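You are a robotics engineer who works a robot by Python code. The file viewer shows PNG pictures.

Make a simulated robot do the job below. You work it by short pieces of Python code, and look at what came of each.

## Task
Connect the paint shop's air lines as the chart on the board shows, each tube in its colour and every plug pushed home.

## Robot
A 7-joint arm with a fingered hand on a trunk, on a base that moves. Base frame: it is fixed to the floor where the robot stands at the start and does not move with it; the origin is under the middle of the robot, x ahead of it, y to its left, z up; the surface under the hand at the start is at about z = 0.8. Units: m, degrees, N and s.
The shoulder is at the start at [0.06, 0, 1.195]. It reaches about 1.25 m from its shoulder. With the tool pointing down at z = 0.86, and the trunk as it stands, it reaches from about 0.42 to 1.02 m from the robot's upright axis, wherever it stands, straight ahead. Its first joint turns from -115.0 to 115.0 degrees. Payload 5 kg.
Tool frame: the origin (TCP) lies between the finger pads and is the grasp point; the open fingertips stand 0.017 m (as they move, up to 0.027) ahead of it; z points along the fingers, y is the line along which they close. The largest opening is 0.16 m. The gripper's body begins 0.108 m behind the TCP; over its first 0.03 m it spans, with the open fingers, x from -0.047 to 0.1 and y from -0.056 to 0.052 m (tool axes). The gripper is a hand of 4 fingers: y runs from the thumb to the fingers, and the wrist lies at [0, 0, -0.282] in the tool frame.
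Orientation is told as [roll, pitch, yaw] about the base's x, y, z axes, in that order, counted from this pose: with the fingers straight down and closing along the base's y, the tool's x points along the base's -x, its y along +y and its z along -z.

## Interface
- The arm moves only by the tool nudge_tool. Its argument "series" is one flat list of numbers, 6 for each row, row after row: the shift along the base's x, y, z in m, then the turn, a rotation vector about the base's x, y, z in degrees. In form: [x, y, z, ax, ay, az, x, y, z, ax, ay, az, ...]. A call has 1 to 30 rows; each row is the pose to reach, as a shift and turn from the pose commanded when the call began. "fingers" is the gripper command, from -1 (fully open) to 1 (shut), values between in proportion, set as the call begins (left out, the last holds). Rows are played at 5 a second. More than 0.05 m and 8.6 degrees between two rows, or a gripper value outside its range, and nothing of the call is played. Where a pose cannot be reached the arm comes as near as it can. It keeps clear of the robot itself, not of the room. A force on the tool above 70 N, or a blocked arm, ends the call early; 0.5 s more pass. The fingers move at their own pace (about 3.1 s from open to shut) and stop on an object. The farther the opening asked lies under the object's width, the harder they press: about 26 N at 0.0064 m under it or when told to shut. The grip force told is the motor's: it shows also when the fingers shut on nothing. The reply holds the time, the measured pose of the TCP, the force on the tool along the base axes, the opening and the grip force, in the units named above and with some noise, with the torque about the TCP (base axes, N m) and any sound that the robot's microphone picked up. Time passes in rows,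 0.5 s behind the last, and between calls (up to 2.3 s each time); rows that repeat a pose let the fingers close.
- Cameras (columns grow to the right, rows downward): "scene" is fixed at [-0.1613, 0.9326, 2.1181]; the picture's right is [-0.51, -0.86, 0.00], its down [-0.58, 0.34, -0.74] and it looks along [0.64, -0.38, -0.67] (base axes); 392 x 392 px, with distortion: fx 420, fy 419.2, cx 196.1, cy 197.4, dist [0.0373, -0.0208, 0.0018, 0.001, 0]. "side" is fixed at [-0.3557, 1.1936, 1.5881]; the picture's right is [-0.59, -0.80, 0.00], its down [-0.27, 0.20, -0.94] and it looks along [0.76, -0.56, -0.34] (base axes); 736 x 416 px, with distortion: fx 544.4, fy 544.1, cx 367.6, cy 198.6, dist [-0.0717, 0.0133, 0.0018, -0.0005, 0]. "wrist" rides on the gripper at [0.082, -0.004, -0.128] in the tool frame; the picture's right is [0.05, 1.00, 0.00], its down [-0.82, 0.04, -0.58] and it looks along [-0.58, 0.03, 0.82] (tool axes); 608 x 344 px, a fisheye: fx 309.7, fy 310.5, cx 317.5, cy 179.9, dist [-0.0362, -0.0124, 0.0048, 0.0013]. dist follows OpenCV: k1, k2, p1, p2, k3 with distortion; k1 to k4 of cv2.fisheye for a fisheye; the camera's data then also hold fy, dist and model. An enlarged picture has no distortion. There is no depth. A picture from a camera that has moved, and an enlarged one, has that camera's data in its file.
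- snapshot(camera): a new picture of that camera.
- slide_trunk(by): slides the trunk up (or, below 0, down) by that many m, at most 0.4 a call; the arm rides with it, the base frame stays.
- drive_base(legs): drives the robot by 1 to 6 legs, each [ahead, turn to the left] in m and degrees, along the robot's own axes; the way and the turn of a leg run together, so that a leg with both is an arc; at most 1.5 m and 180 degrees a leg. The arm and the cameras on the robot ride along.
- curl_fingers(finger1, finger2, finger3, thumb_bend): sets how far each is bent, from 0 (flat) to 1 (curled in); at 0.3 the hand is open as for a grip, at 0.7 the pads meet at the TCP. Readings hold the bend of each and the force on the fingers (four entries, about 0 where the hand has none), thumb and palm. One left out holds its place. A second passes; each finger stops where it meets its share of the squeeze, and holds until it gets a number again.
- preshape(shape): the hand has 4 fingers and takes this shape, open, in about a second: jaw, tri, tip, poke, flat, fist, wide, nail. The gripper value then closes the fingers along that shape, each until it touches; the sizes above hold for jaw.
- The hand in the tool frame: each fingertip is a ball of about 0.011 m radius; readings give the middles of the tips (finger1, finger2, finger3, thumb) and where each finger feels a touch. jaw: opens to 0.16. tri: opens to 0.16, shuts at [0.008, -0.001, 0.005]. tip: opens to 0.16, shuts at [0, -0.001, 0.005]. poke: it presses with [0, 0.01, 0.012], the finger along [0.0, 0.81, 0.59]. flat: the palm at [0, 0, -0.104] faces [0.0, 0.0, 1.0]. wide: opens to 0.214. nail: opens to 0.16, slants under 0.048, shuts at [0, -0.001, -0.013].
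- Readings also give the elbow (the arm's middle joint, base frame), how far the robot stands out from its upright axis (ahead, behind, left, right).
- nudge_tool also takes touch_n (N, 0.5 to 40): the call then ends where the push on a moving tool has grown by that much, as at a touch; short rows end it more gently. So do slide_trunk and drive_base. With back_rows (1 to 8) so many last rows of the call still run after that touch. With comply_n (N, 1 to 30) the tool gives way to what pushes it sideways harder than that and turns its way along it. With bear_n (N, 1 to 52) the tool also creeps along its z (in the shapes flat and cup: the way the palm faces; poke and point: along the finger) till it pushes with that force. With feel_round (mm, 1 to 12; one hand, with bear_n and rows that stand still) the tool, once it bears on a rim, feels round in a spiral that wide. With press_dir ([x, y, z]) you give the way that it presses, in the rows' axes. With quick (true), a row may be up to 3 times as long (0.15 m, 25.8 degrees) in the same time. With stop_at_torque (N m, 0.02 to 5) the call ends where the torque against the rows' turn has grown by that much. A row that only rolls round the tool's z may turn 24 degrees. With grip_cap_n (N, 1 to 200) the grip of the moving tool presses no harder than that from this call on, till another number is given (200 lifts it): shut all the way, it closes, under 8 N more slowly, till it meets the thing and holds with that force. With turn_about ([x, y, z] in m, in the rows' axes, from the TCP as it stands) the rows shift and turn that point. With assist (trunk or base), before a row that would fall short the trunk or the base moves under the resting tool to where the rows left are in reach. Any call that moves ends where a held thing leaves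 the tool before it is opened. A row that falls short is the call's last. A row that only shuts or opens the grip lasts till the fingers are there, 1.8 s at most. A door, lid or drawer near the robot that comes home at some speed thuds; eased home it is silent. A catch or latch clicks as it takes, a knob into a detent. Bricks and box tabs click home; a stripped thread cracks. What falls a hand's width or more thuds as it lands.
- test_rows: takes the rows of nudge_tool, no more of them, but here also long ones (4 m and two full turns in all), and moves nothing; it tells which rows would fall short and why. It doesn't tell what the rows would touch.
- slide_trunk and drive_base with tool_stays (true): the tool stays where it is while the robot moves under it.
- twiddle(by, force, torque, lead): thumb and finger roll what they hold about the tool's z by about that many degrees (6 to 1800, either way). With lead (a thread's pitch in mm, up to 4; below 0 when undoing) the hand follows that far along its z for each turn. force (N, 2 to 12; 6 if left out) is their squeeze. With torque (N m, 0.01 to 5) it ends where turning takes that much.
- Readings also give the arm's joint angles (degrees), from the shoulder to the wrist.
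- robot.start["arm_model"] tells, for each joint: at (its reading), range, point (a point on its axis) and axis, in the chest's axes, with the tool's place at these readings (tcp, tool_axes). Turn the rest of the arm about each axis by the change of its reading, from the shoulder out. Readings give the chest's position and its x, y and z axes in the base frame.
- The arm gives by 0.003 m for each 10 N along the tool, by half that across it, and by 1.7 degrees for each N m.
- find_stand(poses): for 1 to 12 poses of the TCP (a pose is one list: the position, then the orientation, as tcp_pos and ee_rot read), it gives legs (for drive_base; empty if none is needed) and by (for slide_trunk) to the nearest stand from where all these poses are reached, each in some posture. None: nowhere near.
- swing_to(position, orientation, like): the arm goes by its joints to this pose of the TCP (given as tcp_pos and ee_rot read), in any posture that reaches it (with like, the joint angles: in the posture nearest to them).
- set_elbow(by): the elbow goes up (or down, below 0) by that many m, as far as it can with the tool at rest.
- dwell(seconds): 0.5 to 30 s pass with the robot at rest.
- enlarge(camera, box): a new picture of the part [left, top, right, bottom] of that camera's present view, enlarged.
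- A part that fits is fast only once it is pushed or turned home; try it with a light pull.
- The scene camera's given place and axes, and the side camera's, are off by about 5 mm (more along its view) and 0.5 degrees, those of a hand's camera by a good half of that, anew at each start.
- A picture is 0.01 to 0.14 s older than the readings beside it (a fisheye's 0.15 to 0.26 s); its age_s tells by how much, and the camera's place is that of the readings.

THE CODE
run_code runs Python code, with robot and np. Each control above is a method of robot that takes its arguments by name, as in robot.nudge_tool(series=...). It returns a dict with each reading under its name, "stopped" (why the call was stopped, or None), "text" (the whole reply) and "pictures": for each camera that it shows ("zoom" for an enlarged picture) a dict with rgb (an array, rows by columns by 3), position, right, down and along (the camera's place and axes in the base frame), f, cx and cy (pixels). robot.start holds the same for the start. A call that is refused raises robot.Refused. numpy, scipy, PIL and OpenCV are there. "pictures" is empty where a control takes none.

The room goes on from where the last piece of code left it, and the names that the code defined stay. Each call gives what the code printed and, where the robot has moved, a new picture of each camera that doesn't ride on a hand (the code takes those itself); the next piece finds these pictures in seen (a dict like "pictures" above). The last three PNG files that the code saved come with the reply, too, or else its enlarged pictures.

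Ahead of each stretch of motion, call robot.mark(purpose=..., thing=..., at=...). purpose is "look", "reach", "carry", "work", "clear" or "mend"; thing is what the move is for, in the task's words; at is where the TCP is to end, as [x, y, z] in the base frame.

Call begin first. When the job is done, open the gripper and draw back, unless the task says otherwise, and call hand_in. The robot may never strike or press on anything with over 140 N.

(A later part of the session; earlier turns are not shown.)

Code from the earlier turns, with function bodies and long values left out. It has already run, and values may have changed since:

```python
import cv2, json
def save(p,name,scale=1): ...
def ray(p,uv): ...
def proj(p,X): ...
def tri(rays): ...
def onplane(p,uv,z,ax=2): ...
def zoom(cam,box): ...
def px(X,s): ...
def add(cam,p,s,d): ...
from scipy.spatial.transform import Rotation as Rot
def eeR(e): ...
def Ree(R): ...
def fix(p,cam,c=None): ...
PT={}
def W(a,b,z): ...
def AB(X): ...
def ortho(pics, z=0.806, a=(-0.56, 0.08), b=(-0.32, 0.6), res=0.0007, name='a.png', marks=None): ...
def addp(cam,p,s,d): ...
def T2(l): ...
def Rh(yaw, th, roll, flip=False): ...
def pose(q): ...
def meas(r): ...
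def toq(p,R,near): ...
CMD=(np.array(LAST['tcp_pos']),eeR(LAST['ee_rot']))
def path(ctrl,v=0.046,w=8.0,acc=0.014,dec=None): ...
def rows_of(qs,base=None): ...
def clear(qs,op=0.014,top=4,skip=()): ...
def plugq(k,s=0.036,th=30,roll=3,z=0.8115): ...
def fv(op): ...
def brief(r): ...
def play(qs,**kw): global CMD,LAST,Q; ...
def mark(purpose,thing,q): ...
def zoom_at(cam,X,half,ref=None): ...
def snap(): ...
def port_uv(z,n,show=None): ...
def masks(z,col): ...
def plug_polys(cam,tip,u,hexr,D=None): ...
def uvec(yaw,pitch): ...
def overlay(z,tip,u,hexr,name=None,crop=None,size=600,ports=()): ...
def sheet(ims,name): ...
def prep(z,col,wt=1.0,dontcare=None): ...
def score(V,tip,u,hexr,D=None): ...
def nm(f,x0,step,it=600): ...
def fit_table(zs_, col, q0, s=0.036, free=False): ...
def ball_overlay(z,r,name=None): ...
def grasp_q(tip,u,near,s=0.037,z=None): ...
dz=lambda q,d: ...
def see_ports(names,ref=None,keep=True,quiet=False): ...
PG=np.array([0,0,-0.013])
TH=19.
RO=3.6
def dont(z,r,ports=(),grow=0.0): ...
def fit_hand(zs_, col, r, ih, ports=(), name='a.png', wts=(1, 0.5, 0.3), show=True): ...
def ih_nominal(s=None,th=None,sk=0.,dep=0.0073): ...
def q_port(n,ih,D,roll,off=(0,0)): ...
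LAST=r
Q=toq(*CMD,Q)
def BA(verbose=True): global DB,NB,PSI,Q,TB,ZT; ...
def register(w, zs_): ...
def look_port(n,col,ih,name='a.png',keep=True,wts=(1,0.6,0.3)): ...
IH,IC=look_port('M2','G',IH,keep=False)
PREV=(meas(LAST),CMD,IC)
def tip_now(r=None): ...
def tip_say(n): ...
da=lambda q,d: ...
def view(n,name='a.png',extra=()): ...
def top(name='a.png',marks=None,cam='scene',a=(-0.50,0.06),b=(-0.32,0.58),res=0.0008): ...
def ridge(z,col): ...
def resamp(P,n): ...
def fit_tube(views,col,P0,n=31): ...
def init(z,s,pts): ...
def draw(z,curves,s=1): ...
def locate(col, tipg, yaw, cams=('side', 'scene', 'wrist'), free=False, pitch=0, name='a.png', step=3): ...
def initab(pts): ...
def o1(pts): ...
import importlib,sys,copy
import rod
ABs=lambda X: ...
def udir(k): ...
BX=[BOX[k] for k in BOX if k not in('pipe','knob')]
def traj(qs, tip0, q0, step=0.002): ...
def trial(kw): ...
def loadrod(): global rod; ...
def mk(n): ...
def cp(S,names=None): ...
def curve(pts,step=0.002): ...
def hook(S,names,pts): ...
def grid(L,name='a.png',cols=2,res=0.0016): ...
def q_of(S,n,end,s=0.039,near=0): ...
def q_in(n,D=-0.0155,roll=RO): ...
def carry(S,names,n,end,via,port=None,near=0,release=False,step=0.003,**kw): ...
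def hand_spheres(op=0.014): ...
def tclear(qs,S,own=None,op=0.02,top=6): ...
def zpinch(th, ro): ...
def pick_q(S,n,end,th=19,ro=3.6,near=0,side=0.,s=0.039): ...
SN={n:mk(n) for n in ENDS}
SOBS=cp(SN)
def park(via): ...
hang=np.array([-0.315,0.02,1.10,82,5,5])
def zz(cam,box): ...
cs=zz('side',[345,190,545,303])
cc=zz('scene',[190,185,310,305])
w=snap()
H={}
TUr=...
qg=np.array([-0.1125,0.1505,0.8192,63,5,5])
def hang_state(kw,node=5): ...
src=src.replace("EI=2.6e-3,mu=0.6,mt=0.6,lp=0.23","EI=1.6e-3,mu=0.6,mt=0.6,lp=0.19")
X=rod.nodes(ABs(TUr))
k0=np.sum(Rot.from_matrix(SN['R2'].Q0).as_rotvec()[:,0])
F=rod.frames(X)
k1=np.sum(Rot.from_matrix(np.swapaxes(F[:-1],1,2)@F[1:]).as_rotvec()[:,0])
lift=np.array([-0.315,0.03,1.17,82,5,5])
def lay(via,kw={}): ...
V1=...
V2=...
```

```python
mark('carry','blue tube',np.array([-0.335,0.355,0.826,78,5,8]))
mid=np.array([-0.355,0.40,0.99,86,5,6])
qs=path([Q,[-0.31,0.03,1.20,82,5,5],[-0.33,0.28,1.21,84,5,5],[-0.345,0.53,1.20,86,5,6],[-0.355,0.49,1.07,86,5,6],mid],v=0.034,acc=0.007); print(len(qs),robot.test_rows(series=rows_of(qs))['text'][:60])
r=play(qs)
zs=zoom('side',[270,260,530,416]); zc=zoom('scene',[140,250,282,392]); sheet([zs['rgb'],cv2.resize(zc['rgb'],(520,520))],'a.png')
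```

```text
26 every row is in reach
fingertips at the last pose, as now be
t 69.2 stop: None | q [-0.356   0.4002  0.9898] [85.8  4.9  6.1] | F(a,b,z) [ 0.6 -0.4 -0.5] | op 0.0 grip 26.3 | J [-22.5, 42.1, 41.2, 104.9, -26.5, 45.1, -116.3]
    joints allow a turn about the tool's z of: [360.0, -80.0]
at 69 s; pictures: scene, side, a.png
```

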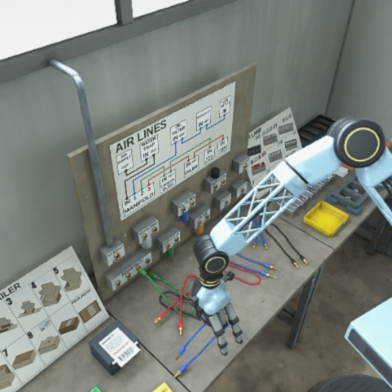

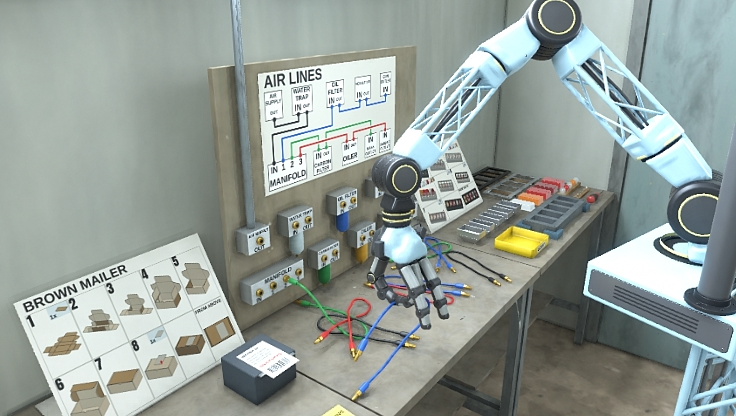

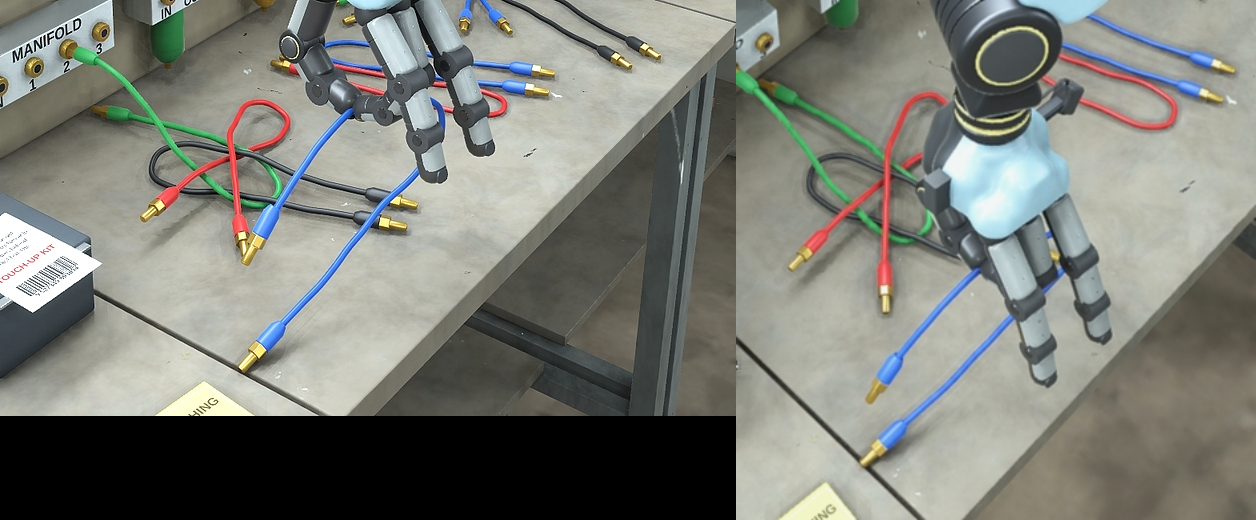

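```python
end=np.array([-0.335,0.372,0.826,72,5,9])
qs=path([Q,[-0.355,0.36,0.94,85,5,7],[-0.345,0.345,0.875,80,5,8],[-0.338,0.365,0.845,74,5,9],end],v=0.02,acc=0.006)
r=play(qs); print(r['finger forces'])
zs=zoom('side',[290,270,490,410]); zc=zoom('scene',[150,280,262,392]); sheet([zs['rgb'],cv2.resize(zc['rgb'],(520,520))],'a.png')
```

```text
t 72.9 stop: None | q [-0.3337  0.3708  0.826 ] [72.2  4.9  9. ] | F(a,b,z) [-0.  -0.5 -0.5] | op 0.0 grip 26.5 | J [-25.6, 55.0, 31.0, 103.8, -29.7, 31.7, -106.4]
    joints allow a turn about the tool's z of: [350.0, -90.0]
[0.1, 0.1, 0.1, 0.0, 0.0, 0.0]
at 73 s; pictures: scene, side, a.png
```

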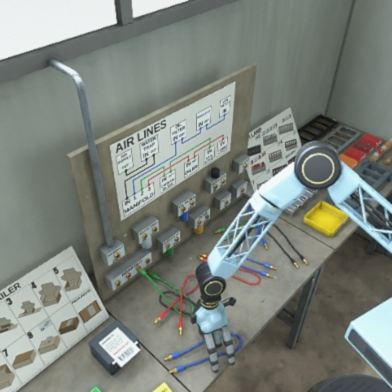

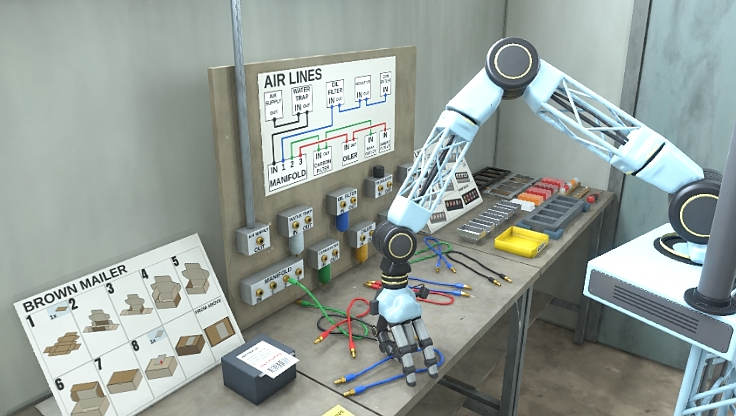

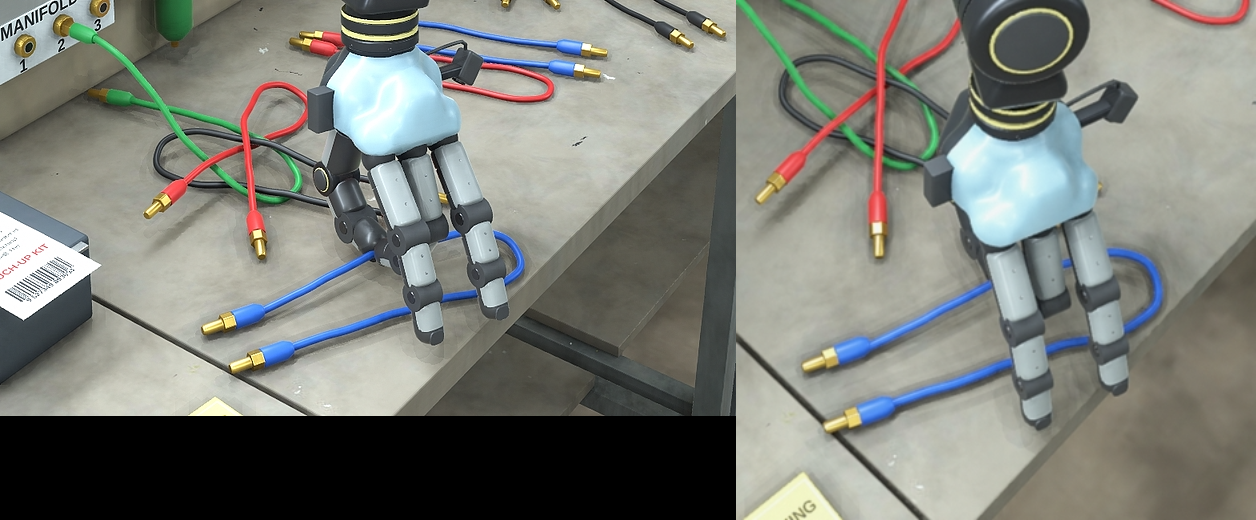

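```python
Cr=ABs(TUr); print(Cr[[0,3,5,7,9,11,15,21,23,25,27,30]])
NM=['R2','B2','R1']
A1=hook(SN,NM,[(-0.155,0.078),(-0.158,0.135)]); A2=hook(SN,NM,[(-0.19,0.070),(-0.195,0.135)])
print(A1['R2'].X[[0,1,-2,-1]],A2['R2'].X[[0,1,-2,-1]])
SN['B1'].set(rod.nodes(np.array([[-0.31,0.47,0.807],[-0.335,0.37,0.803],[-0.36,0.28,0.803],[-0.39,0.27,0.803],[-0.41,0.31,0.803],[-0.38,0.40,0.803],[-0.357,0.485,0.807]])))
A3=carry(A1,['R2','B2','K1'],'R2',0,[(-0.10,0.14,1.0,10),(-0.22,0.15,1.25,10),(-0.34,0.16,1.27,5),(-0.30,0.12,1.08,0),(-0.2,0.07,0.96,0)],'OI')
A4=carry(A1,['R2','B2','K1'],'R2',0,[(-0.12,0.14,1.0,10),(-0.25,0.12,1.15,10),(-0.36,0.12,1.18,5),(-0.30,0.10,1.05,0),(-0.2,0.07,0.96,0)],'OI')
grid([A1,A2,A3,A4],res=0.002)
```

```text
[[-0.1     0.1128  0.8069]
 [-0.1431  0.1049  0.8031]
 [-0.1735  0.1015  0.8035]
 [-0.2057  0.0988  0.8029]
 [-0.2398  0.0919  0.8034]
 [-0.2742  0.0838  0.8031]
 [-0.3059  0.0456  0.8039]
 [-0.2241  0.0458  0.8027]
 [-0.1981  0.0555  0.8035]
 [-0.171   0.064   0.8031]
 [-0.1426  0.0731  0.8032]
 [-0.0988  0.0894  0.8066]]
[[-0.0538  0.1625  0.8058]
 [-0.102   0.1493  0.8064]
 [-0.0983  0.0896  0.8064]
 [-0.0493  0.0992  0.8058]] [[-0.0555  0.117   0.8058]
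 [-0.1051  0.1235  0.8064]
 [-0.0989  0.0895  0.8064]
 [-0.0489  0.0889  0.8058]]
at 73 s; pictures: a.png
```

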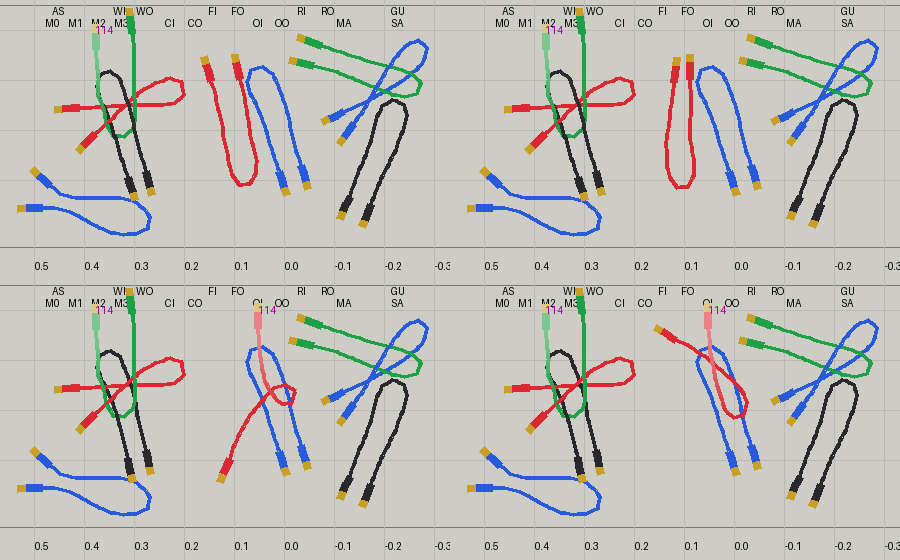

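```python
A1=hook(SN,NM,[(-0.150,0.088),(-0.146,0.040)]); print(A1['R2'].X[[0,1,-2,-1]])
for ro in(4,6):
    q=pick_q(A1,'R2',0,19,ro,0); print(q,tclear(q,A1,('R2',0)),clear(q,0.02))
gp=np.array([-0.153,0.0875,0.8140,92,0,3]); hov=dz(gp,0.03); print(tclear(gp,SN,op=0.002),clear(gp,0.002))
mark('clear','blue tube',dz(Q,0.05))
q0=Q.copy()
r=play([q0,q0,dz(q0,0.008),dz(q0,0.03)],fingers=fv(0.022))
mark('reach','red tube',gp)
qs=path([Q,dz(Q,0.07),dz(hov,0.09),hov],v=0.042,acc=0.012); print(len(qs),robot.test_rows(series=rows_of(qs))['text'][:60],clear(qs))
r=play(qs,fingers=fv(0.008))
P=top('a.png',cam='side')
w=snap(); zw=zoom_at('wrist',W(*gp[:3]),110,w); im=zw['rgb'].copy()
for p in proj(fix(zw,'wrist'),TUr): cv2.circle(im,tuple(np.round(p).astype(int).tolist()),2,(255,255,0),-1)
cv2.circle(im,tuple(np.round(proj(fix(zw,'wrist'),W(gp[0],gp[1],0.803))).astype(int).tolist()),5,(255,0,255),1); save(dict(rgb=im),'b.png')
```

```text
[[-0.051   0.1243  0.8058]
 [-0.0997  0.113   0.8064]
 [-0.0941  0.0483  0.8064]
 [-0.0444  0.0541  0.8058]]
[-0.089   0.1155  0.8142 13.1206 19.      4.    ] f1-R1[9] -4, th-R2[20] 3, thtip-R2[20] 4 thtip-table 1@0, f1-table 2@0, f2tip-table 4@0, th-table 5@0
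[-0.089   0.1155  0.8148 13.1206 19.      6.    ] f1-R1[9] 1, th-R2[20] 2, thtip-R2[20] 4 thtip-table 1@0, th-table 4@0, f2tip-table 6@0, f1-table 7@0
th-R2[19] -0, thtip-R2[19] 1, f2tip-R2[4] 5, th-B2[9] 8, f2-R2[5] 9, thtip-B2[9] 9 thtip-table 2@0, f2tip-table 3@0, th-table 7@0, f1-table 9@0
t 75.3 stop: None | q [-0.3366  0.3696  0.8568] [72.2  5.   9. ] | F(a,b,z) [0.  0.  0.2] | op 0.0234 grip 0.0 | J [-24.3, 52.3, 32.7, 104.9, -28.8, 33.5, -106.7]
    joints allow a turn about the tool's z of: [350.0, -90.0]
13 every row is in reach
fingertips at the last pose, as now be 
t 78.4 stop: None | q [-0.1515  0.0859  0.8433] [91.6  0.2  3.1] | F(a,b,z) [ 1.4 -0.9 -0.7] | op 0.008 grip 0.0 | J [-2.0, 57.8, 32.6, 93.0, -39.9, 44.7, -144.6]
    joints allow a turn about the tool's z of: [360.0, -40.0]
at 78 s; pictures: scene, side, a.png, b.png
```

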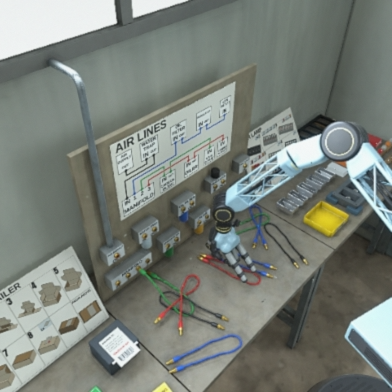

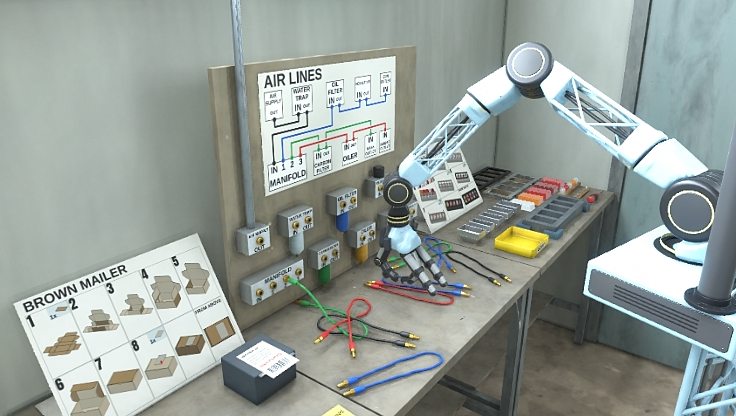

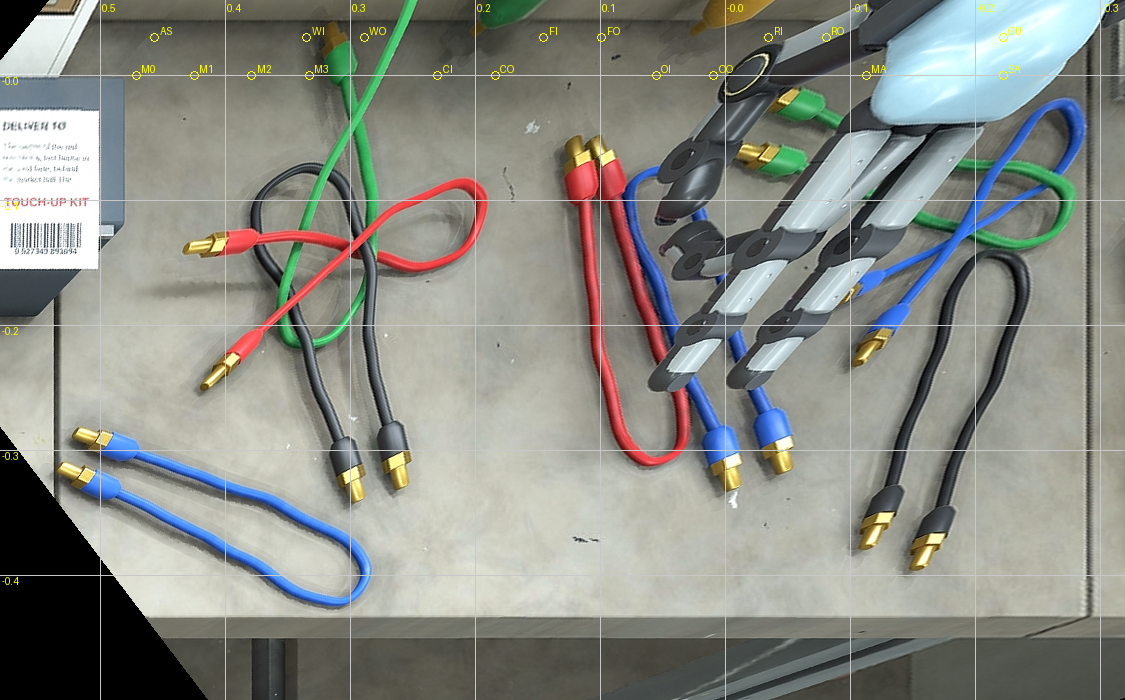

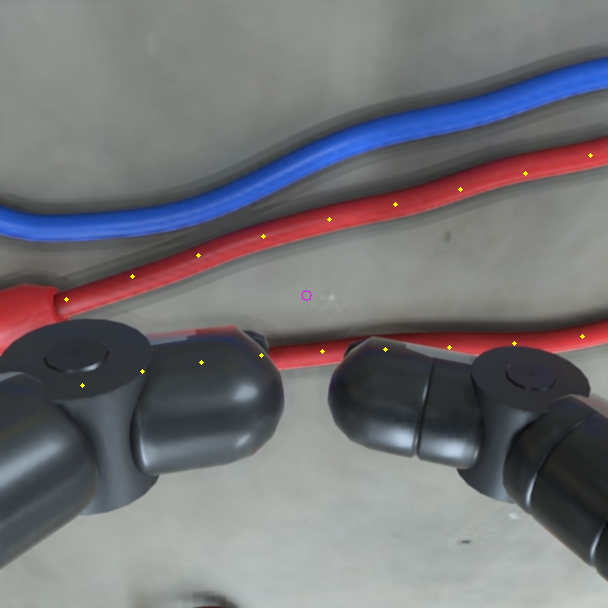

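```python
gp=np.array([-0.158,0.087,0.8133,99,0,3]); ge=gp+np.array([0.002,-0.050,0,-4,0,0])
mark('work','red tube',ge)
qs=path([Q,dz(gp,0.012),gp],v=0.01,acc=0.005)+path([gp,ge],v=0.012,acc=0.005)
r=play(qs); print(r['finger forces'])
g=np.array([-0.089,0.1155,0.8148,13,19,6]); hov=dz(g,0.028)
mark('reach','plug of a red tube',g)
qs=path([Q,Q+[0,0.006,0.035,0,0,0],dz(hov,0.02),hov],v=0.03,w=8.2,acc=0.012); print(clear(qs[2:]))
r=play(qs+[hov],fingers=fv(0.022))
T,U,Hx=locate('R',(-0.051,0.124,0.8068),13,cams=('wrist',))
w=snap(); save(w,'b.png',1.5)
```

```text
t 81.2 stop: None | q [-0.1568  0.0353  0.8137] [94.7  0.1  2.9] | F(a,b,z) [-0.4  0.6  0.8] | op 0.0085 grip 0.1 | J [1.6, 59.7, 31.7, 93.9, -42.5, 42.4, -149.6]
    joints allow a turn about the tool's z of: [360.0, -30.0]
[0.0, 0.1, 0.1, 0.0, 0.0, 0.0]
thtip-table 23@0, f2tip-table 26@0, th-table 28@0
t 84.3 stop: None | q [-0.0887  0.1131  0.8434] [12.7 18.7  6.3] | F(a,b,z) [0.6 0.3 0.1] | op 0.0221 grip 0.1 | J [-12.4, 52.6, 14.7, 98.1, -12.7, 12.7, -86.1]
    joints allow a turn about the tool's z of: [330.0, -130.0]
R tip [-0.053   0.1221  0.8059] yaw 11.6 pitch -1.4 score 541
at 84 s; pictures: scene, side, a.png, b.png
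```

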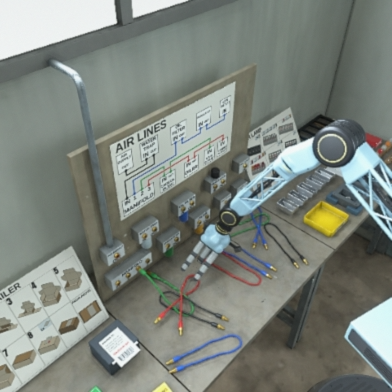

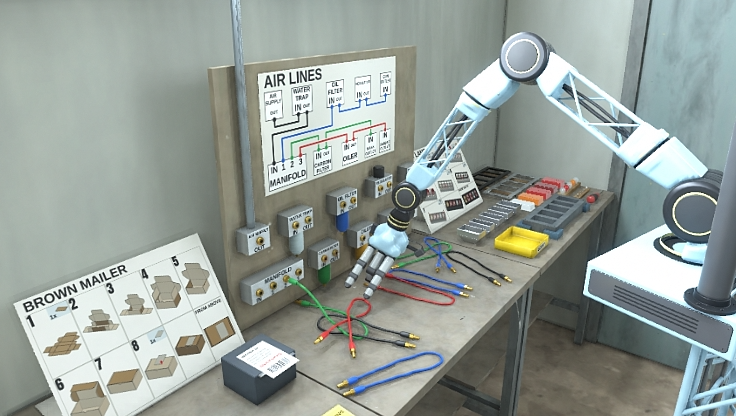

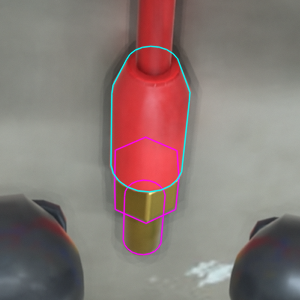

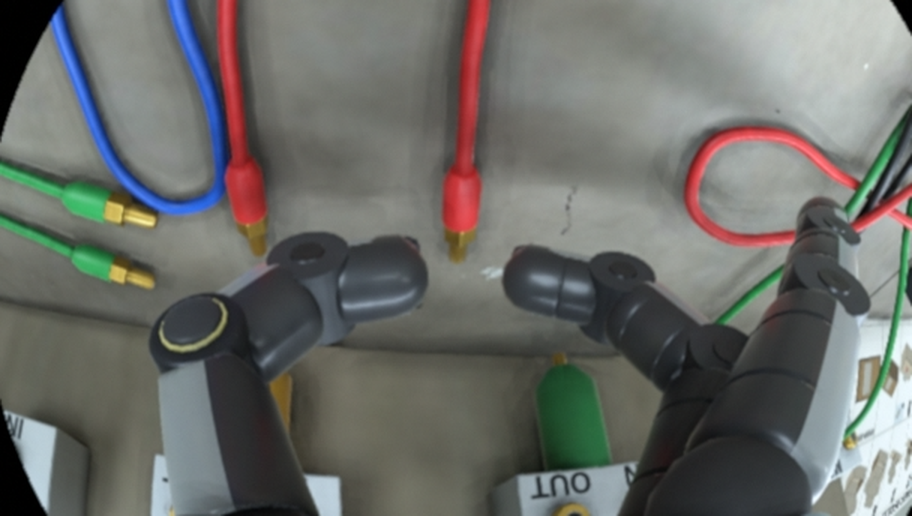

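```python
def pick(T,U,th=24,ro=6,s=0.039,side=0.001,thing=None,press=0.0013,name='a.png',col='R',close=True):
    global IH,GQ
    g=grasp_q(T,U,Q[3],s=s); g[2]=zpinch(th,ro)-press; g[4]=th; g[5]=ro; y=np.radians(g[3]); g[0]-=side*np.sin(y); g[1]+=side*np.cos(y); GQ=g
    print('grasp',g,clear(g,0.022,3))
    r=play(path([Q,dz(g,0.012),g],v=0.009,w=4,acc=0.005,dec=0.002)); print(r['finger forces'])
    if r['stopped'] or not close or max(r['finger forces'])>12 or abs(r['force'][2])>14: return r
    r=play([g]*3,fingers=1.0); print(r['finger forces'],r['fingertips'][1],r['fingertips'][3])
    w=snap(); zw=zoom_at('wrist',W(*g[:3]),80,w)
    IH,_=fit_hand([zw],col,r,ih_nominal(s,th),name=name); return r
r=pick(T,U)
```

```text
grasp [-0.0914  0.1152  0.8138 11.6107 24.      6.    ] thtip-table 0@0, th-table 3@0, f1-table 3@0
t 85.9 stop: None | q [-0.0918  0.1142  0.8153] [11.9 23.8  6.2] | F(a,b,z) [-0.4 -0.6  2.7] | op 0.0222 grip 0.1 | J [-14.2, 54.2, 11.8, 101.2, -12.9, 2.3, -84.5]
    touch: [-, -, -, [0.0077, -0.0258, -0.0023]]
    joints allow a turn about the tool's z of: [340.0, -150.0]
[0.0, 0.0, 0.0, 0.1, 2.3, 0.0]
t 88.2 stop: None | q [-0.0922  0.1164  0.8155] [11.3 23.7  6.8] | F(a,b,z) [-1.   1.3  3. ] | op 0.0035 grip 25.8 | J [-13.8, 54.2, 12.4, 101.2, -12.7, 2.4, -84.3]
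    mean force: [-0.47, 0.65, 2.09]
    touch: [-, [-0.0054, 0.0056, -0.004], -, [-0.002, -0.0087, -0.0026]]
    joints allow a turn about the tool's z of: [340.0, -150.0]
[0.0, 21.4, 0.1, 0.0, 20.9, 0.0] [-0.0002, 0.0119, -0.0108] [0.0, -0.0171, -0.0129]
in hand: s 41.9 depth 10.2 side 1.8 | lean 22.4 skew 1.0 | score 343 [ 3.1 -1.9 -2.8 -1.   1.6 99.1]
at 88 s; pictures: scene, side, a.png
```

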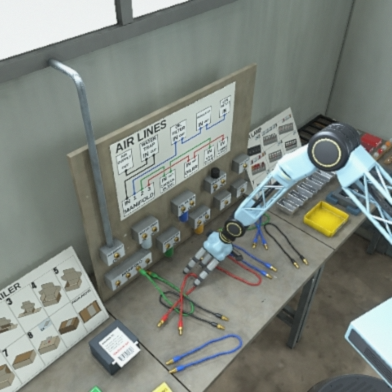

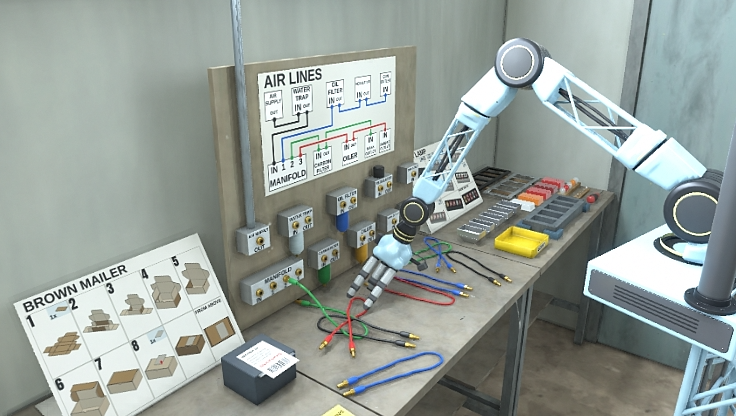

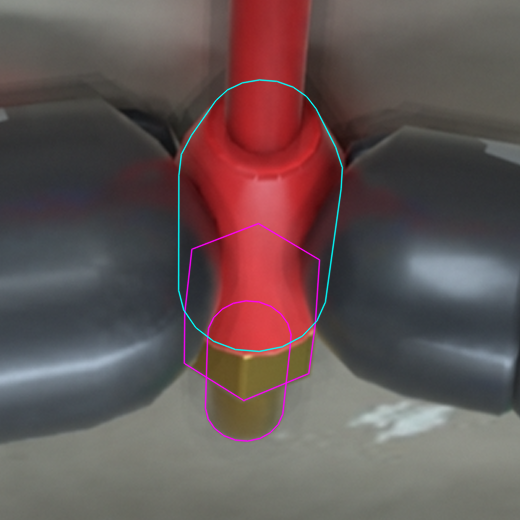

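```python
home=q_port('OI',IH,-0.0155,14)
mark('carry','plug of a red tube',home)
topq=np.array([-0.27,0.15,1.31,5,20,6])
qs=path([Q,dz(Q,0.04),[-0.12,0.13,1.0,10,22,6],[-0.20,0.15,1.25,7,20,6],topq],v=0.034,acc=0.007); print(len(qs),robot.test_rows(series=rows_of(qs))['text'][:60],clear(qs[2:]))
r=play(qs); print(r['finger forces'])
cs=zz('side',[270,130,600,380]); cc=zz('scene',[150,150,340,340]); sheet([cs['rgb'],cv2.resize(cc['rgb'],(520,520))],'a.png')
```

```text
21 every row is in reach
fingertips at the last pose, as now be 
t 92.9 stop: None | q [-0.2697  0.1485  1.3122] [ 4.8 19.8  6. ] | F(a,b,z) [-0.6  0.3  0.2] | op 0.0016 grip 11.8 | J [-10.0, 2.7, 21.9, 109.1, 1.3, 47.8, -78.9]
    touch: [-, [0.0001, 0.0053, -0.0026], -, [-0.0012, -0.0076, -0.0009]]
    joints allow a turn about the tool's z of: [250.0, -90.0]
[0.0, 11.1, 0.0, 0.0, 10.8, 0.0]
at 93 s; pictures: scene, side, a.png
```

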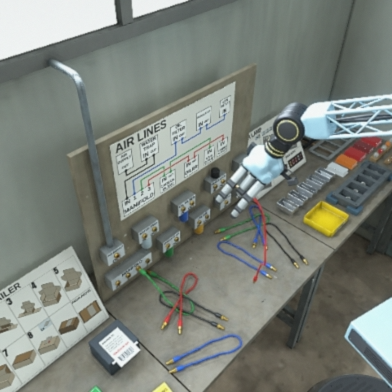

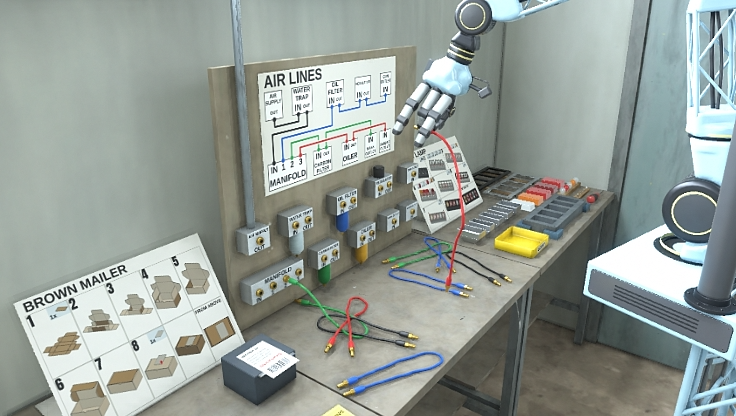

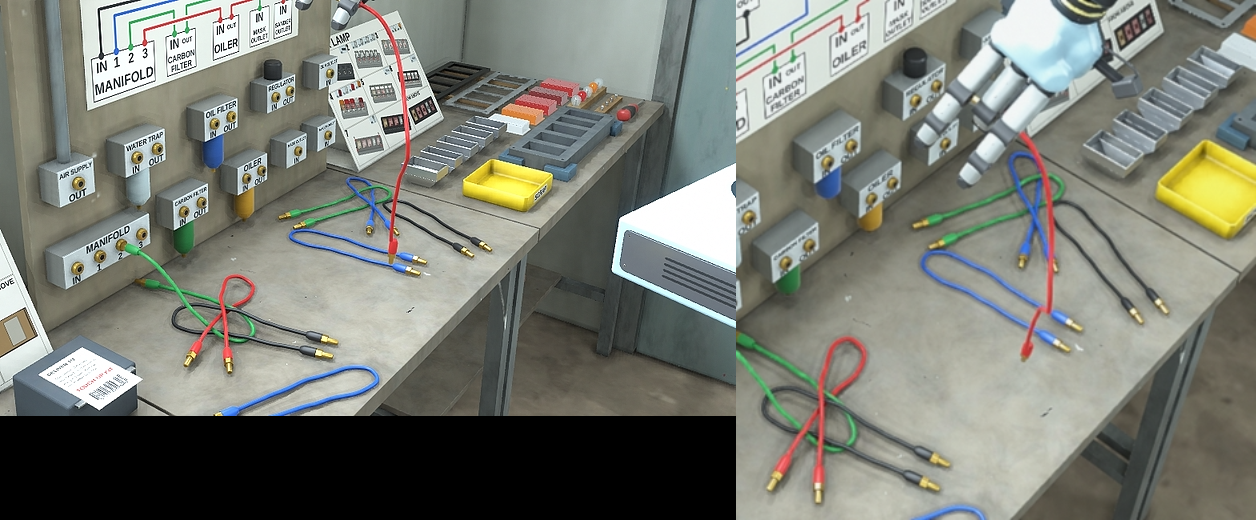

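```python
w=snap(); p,R=meas(LAST); X=p+R@PG
zs_=[zoom_at(c,X,{'wrist':85,'side':34,'scene':20}[c],w if c=='wrist' else None) for c in('wrist','side')]
IH,_=fit_hand(zs_,'R',LAST,ih_nominal(0.039,10,dep=0.01))
cs=zz('side',[370,200,510,300]); cc=zz('scene',[215,225,285,295]); sheet([cs['rgb'],cc['rgb']],'b.png'); print(LAST['fingertips'])
```

```text
in hand: s 38.5 depth 10.5 side 2.0 | lean 15.3 skew -0.0 | score 204 [-1.5 -2.  -0.4  0.  -5.3 63.8]
[[0.0301, 0.092, 0.0052], [-0.0002, 0.0119, -0.0108], [-0.0302, 0.0918, 0.0057], [0.0, -0.0171, -0.0129]]
at 98 s; pictures: a.png, b.png
```

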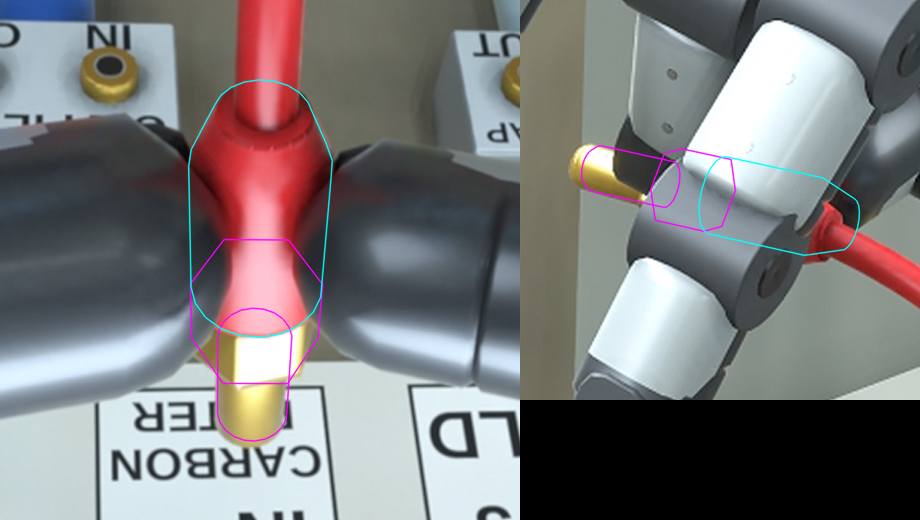

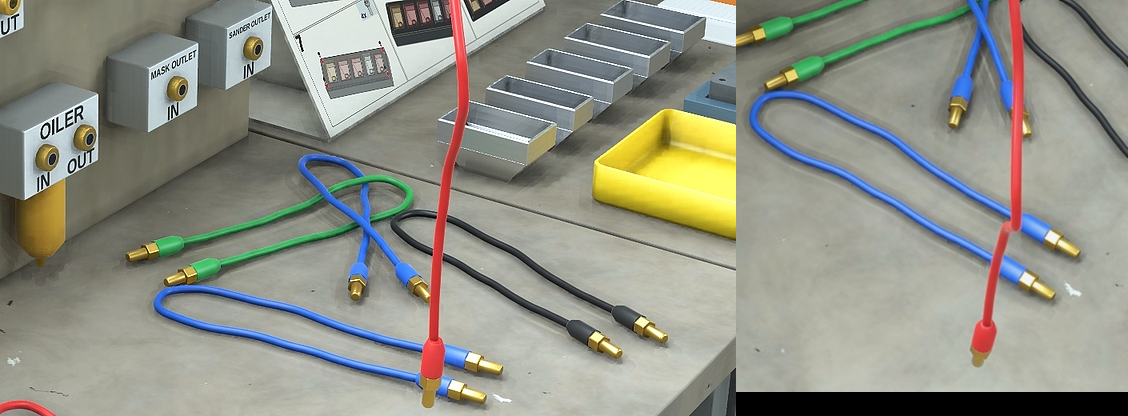

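```python
print(T2([('side',cs,1,(428,404)),('scene',cc,1,(242,359))]))
SN['B2']=mk('B2'); X=SN['B2'].X.copy(); piv=(X[0]+X[-1])/2; c_,s_=np.cos(np.radians(-9)),np.sin(np.radians(-9)); X[:,:2]=(X[:,:2]-piv[:2])@np.array([[c_,s_],[-s_,c_]])+piv[:2]; SN['B2'].set(X)
def down(via,port,kw={}):
    S=dict(SN); sub=cp(S,['B2','K1']); sub['R2']=copy.deepcopy(A1['R2']); one={'R2':sub['R2']}; q0,tip=q_of(one,'R2',0)
    tq=np.r_[topq[:4],TH-5,RO]
    rod.simulate(one,move=('R2',0,traj(path([q0,dz(q0,0.04),[-0.12,0.13,1.0,10,19,3],tq]),tip,q0,0.005)),steps=120,boxes=BX,**kw); print('hang tip',one['R2'].X[-1])
    qs=path([tq]+[np.r_[v,TH-3,RO] for v in via]+[q_in(port,0.08),q_in(port,0.03)])+[q_in(port)]
    rod.simulate(sub,move=('R2',0,traj(qs,sub['R2'].X[0].copy(),tq,0.003)),steps=25,boxes=BX,**kw); S.update(sub); return S
Va=[(-0.31,0.17,1.28,5),(-0.29,0.16,1.18,0),(-0.18,0.09,1.0,0)]
Vb=[(-0.29,0.16,1.24,5),(-0.22,0.12,1.12,0),(-0.14,0.07,0.98,0)]
grid([down(Va,'OI'),down(Vb,'OI'),down(Va,'OI',dict(EI=1.1e-3,mu=0.5)),down(Vb,'OI',dict(EI=2e-3,mu=0.4))],res=0.002)
```

```text
(array([-0.346 ,  0.1152,  0.8605]), array([0.0005, 0.0005]))
hang tip [-0.3326  0.1033  0.8743]
hang tip [-0.3326  0.1033  0.8743]
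hang tip [-0.3357  0.1136  0.8497]
hang tip [-0.3237  0.1046  0.8972]
at 98 s; pictures: a.png
```

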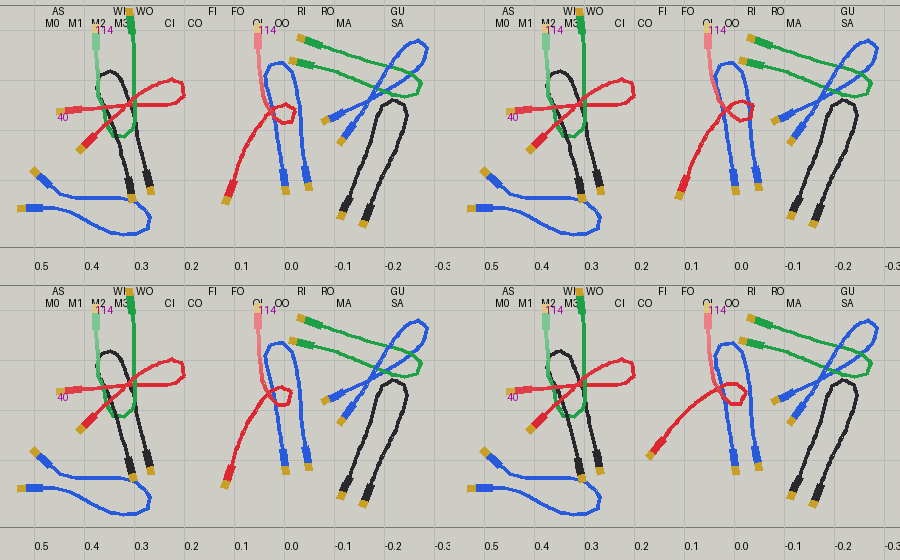

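```python
src=src.replace("EI=1.6e-3,mu=0.6","EI=1.4e-3,mu=0.6"); loadrod()
def rolls(n,ih,rs=(-12,-6,0,6,12,18,24,30)):
    for ro in rs: print(n,ro,clear(q_port(n,ih,-0.0155,ro),0.006,4,skip=(n,)))
rolls('OI',IH,(8,12,16,20,26))
ih0=ih_nominal(0.041,13,dep=0.0105)
pre=q_port('OI',ih0,0.032,14)
qs=path([Q,[-0.30,0.17,1.27,5,19,6],[-0.28,0.16,1.17,0,17,8],[-0.18,0.09,1.0,0,15,12],da(pre,-0.04),pre],v=0.028,acc=0.006); print(len(qs),clear(qs))
r=play(qs)
r=robot.curl_fingers(finger1=0.0,finger3=0.0); LAST=r; brief(r); print(r['finger forces'])
IH,IC=look_port('OI','R',ih0)
```

```text
OI 8 f3-blkCF 0@0, f3-bowlOF 1@0, body-portFO 4@0, body-blkOF 11@0
OI 12 f3-bowlOF 0@0, f3-blkCF 8@0, body-portFO 9@0, f3-blkOF 10@0
OI 16 f3-bowlOF -1@0, body-portRI 8@0, f3-blkOF 9@0, body-blkRE 11@0
OI 20 f3-bowlOF -2@0, f3-blkOF 8@0, body-portRI 8@0, body-blkRE 11@0
OI 26 f3-bowlOF -4@0, f3-blkOF 6@0, th-portOO 12@0, body-portRI 12@0
22 
t 103.1 stop: None | q [-0.0748  0.0511  0.9262] [-0.4 12.9 14.1] | F(a,b,z) [-0.7 -0.1 -1. ] | op 0.0021 grip 11.3 | J [-1.8, 48.2, 20.9, 94.4, -3.0, 26.2, -87.3]
    touch: [-, [0.0011, 0.0054, -0.0017], -, [-0.0013, -0.0087, -0.001]]
    joints allow a turn about the tool's z of: [310.0, -130.0]
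t 104.1 stop: None | q [-0.0747  0.0511  0.9262] [-0.4 13.  14.1] | F(a,b,z) [-0.  -0.4 -0.7] | op 0.1277 grip 10.9 | J [-1.8, 48.2, 20.9, 94.5, -3.0, 26.2, -87.3]
    mean force: [-0.07, -0.14, -0.37]
    touch: [-, [-0.0004, 0.0048, -0.0024], -, [-0.0014, -0.0092, -0.0009]]
[0.0, 11.4, 0.0, 0.0, 11.4, 0.0]
reg ['CI', 'OI', 'OO', 'MA', 'SA'] mm [ 1.  -0.1 -0.9] deg [-0.02 -0.08  0.  ] res 1.1
in hand: s 42.5 depth 11.5 side 2.2 | lean 12.7 skew 0.5 | score 443 [ 1.6 -2.2 -1.  -0.5  0.3 54.4]
tip from port (a,b,z) mm [-32.9  -3.3   0.4] yaw -1.0 pitch 0.2
at 104 s; pictures: scene, side, a.png
```

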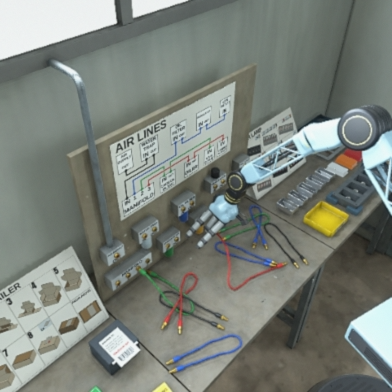

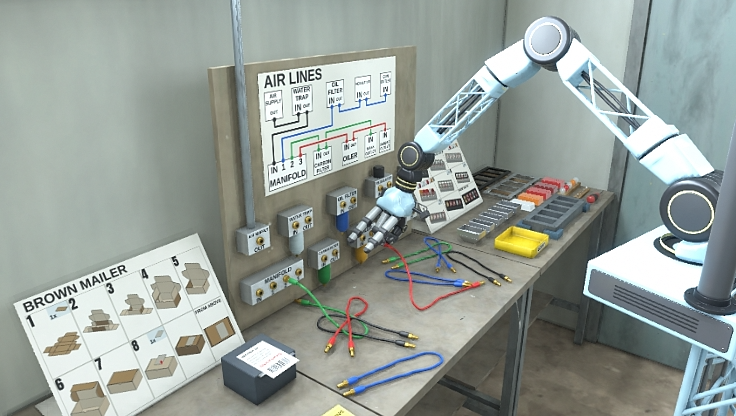

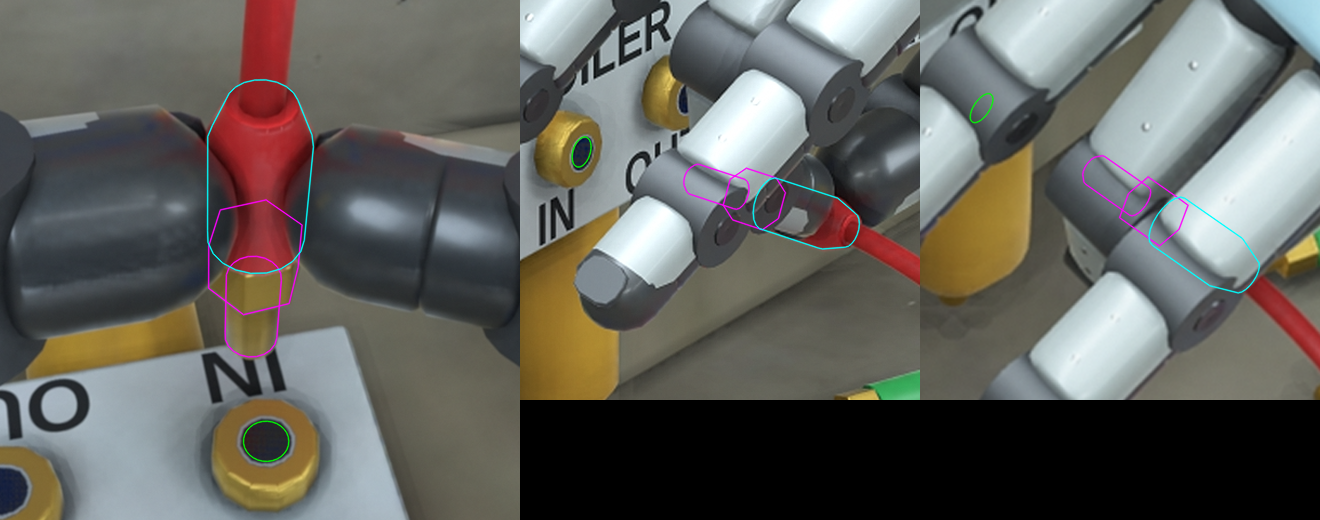

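```python
def enter(n,roll,thing,depth=0.004):
    global PREV
    PREV=(meas(LAST),CMD,IC)
    home=q_port(n,IC,-0.0155,roll); near=q_port(n,IC,0.005,roll); print('home',home,clear(home,0.006,4,skip=(n,)))
    mark('work',thing,home)
    qs=path([Q,da(near,-0.010),near],v=0.0048,w=1.8,acc=0.003,dec=0.0012); k=int(round((0.005+depth)/0.0015))
    qs+=[da(near,(0.005+depth)*i/k) for i in range(1,k+1)]
    r=play(qs,touch_n=4.5); o=tip_say(n); return r,o
def push_home(n,o,lim=20):
    q0=Q+np.array([0,-0.5*o[1],-0.5*o[2],0,0,0]); d=0.0155-o[0]+0.006; k=int(np.ceil(d/0.0018))
    r=play([da(q0,d*i/k) for i in range(1,k+1)],touch_n=lim); o=tip_say(n); print(r['finger forces'])
    return r,o
r,o=enter('OI',11,'plug of a red tube')
if o[0]>0.0015: r,o=push_home('OI',o)
view('OI')
```

```text
home [-0.0246  0.0555  0.9249  0.943  12.7309 11.    ] f3-bowlOF 2@0, body-portFO 5@0, f3-blkCF 5@0, body-blkRE 8@0
t 107.6 stop: None | q [-0.0358  0.0539  0.9264] [ 0.6 12.8 11.1] | F(a,b,z) [-1.2  0.1 -1. ] | op 0.1283 grip 10.9 | J [-5.8, 50.7, 17.9, 87.3, -5.3, 30.5, -85.5]
    touch: [-, [-0.0004, 0.005, -0.002], -, [-0.0019, -0.0094, -0.0012]]
    joints allow a turn about the tool's z of: [300.0, -120.0]
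   tip by readings mm [ 6.  -0.3  0.5] yaw 0.0 pitch 0.1
t 109.6 stop: None | q [-0.0229  0.0549  0.9252] [ 0.6 12.7 11.1] | F(a,b,z) [-10.2  -0.8   0.6] | op 0.1284 grip 13.5 | J [-6.1, 52.0, 17.9, 84.7, -5.5, 32.0, -85.4]
    touch: [-, [-0.0002, 0.0044, -0.0008], -, [-0.0014, -0.0087, -0.0008]]
    joints allow a turn about the tool's z of: [300.0, -120.0]
   tip by readings mm [18.9  0.7 -0.7] yaw 0.0 pitch -0.0
[0.1, 12.1, 0.1, 0.0, 16.0, 0.0]
at 110 s; pictures: scene, side, a.png
```

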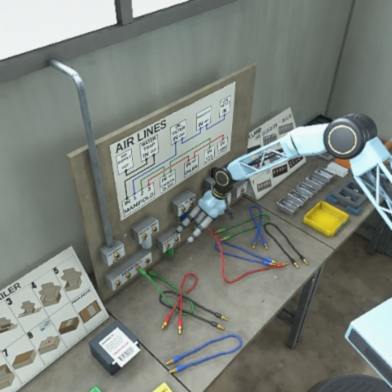

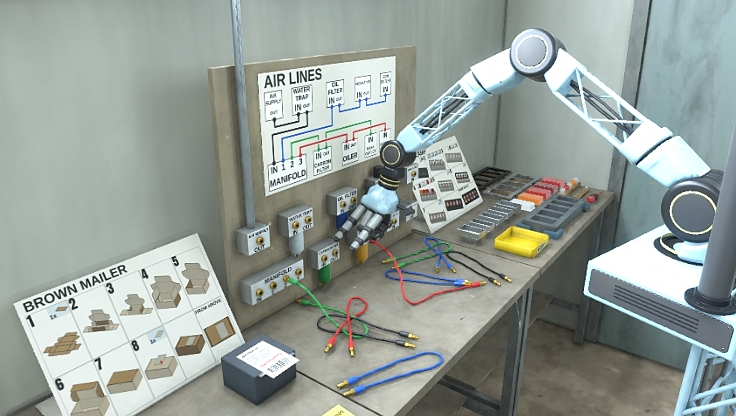

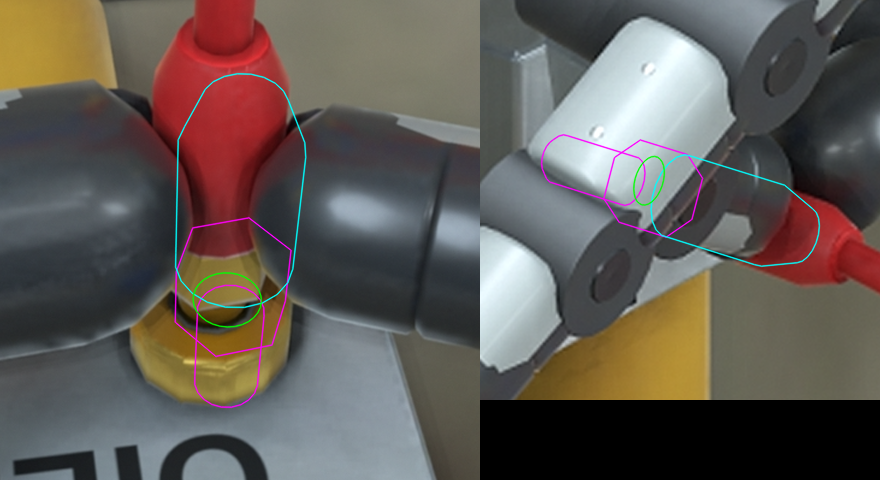

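```python
def regrip(n,depth,roll,th=17,s=0.040):
    P_=AB(PT[n]); gq=np.array([depth-s,P_[1]+0.002,P_[2]+0.0015,0,th,roll]); q0=da(Q,-0.003)
    print(clear(gq,0.02,3,skip=(n,)), '| home', clear(da(gq,0.0155-depth),0.012,3,skip=(n,)))
    r=play([q0,q0]+path([q0,gq],v=0.004,w=2,acc=0.003),fingers=fv(0.020))
    r=play([gq]*3,fingers=1.0); print(r['finger forces'],r['fingertips'][1],r['fingertips'][3])
    return r
mark('mend','plug of a red tube',q_in('OI'))
r=regrip('OI',0.009,11)
r=robot.curl_fingers(finger1=0.0,finger3=0.0); LAST=r; brief(r); print(r['finger forces'])
w=snap(); zs_=[zoom_at(c,PT['OI']-NB*0.02,{'wrist':75,'side':34}[c],w if c=='wrist' else None) for c in('wrist','side')]
sheet([overlay(z,PT['OI']+NB*0.009,NB,0,size=450,ports=('OI',)) for z in zs_],'a.png')
```

```text
f3-blkCF 3@0, f3-bowlOF 10@0, f3-portCO 13@0 | home f3-blkCF -1@0, f3-bowlOF 4@0, body-portFO 11@0
t 111.3 stop: None | q [-0.0314  0.0555  0.9177] [-0.1 17.  11.1] | F(a,b,z) [ 0.4  0.3 -0.4] | op 0.0203 grip 0.1 | J [-6.3, 50.5, 17.1, 89.9, -5.7, 23.8, -84.0]
    joints allow a turn about the tool's z of: [310.0, -130.0]
t 112.9 stop: None | q [-0.0306  0.0567  0.9171] [ 0.5 17.1 11.3] | F(a,b,z) [-0.2  1.  -0.2] | op 0.0073 grip 25.8 | J [-6.0, 50.6, 17.5, 89.9, -5.8, 23.7, -84.6]
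    mean force: [-0.16, -0.29, 0.21]
    touch: [-, [0.0003, 0.0053, -0.0137], [-0.0393, 0.1074, 0.0014], [-0.0001, -0.0079, -0.0128]]
    joints allow a turn about the tool's z of: [310.0, -130.0]
[0.0, 21.0, 2.6, 0.0, 22.0, 0.0] [-0.0006, 0.0116, -0.0129] [0.0006, -0.0174, -0.0141]
t 113.8 stop: None | q [-0.0306  0.0562  0.9166] [-0.  16.9 11.2] | F(a,b,z) [-0.1 -0.5  0. ] | op 0.12 grip 21.8 | J [-6.3, 50.6, 17.1, 89.9, -5.7, 23.8, -84.1]
    mean force: [-0.11, -0.33, 0.07]
    touch: [-, [0.0007, 0.0052, -0.0132], -, [0.0004, -0.0082, -0.0135]]
[0.0, 21.7, 0.0, 0.0, 22.0, 0.1]
at 114 s; pictures: scene, side, a.png
```

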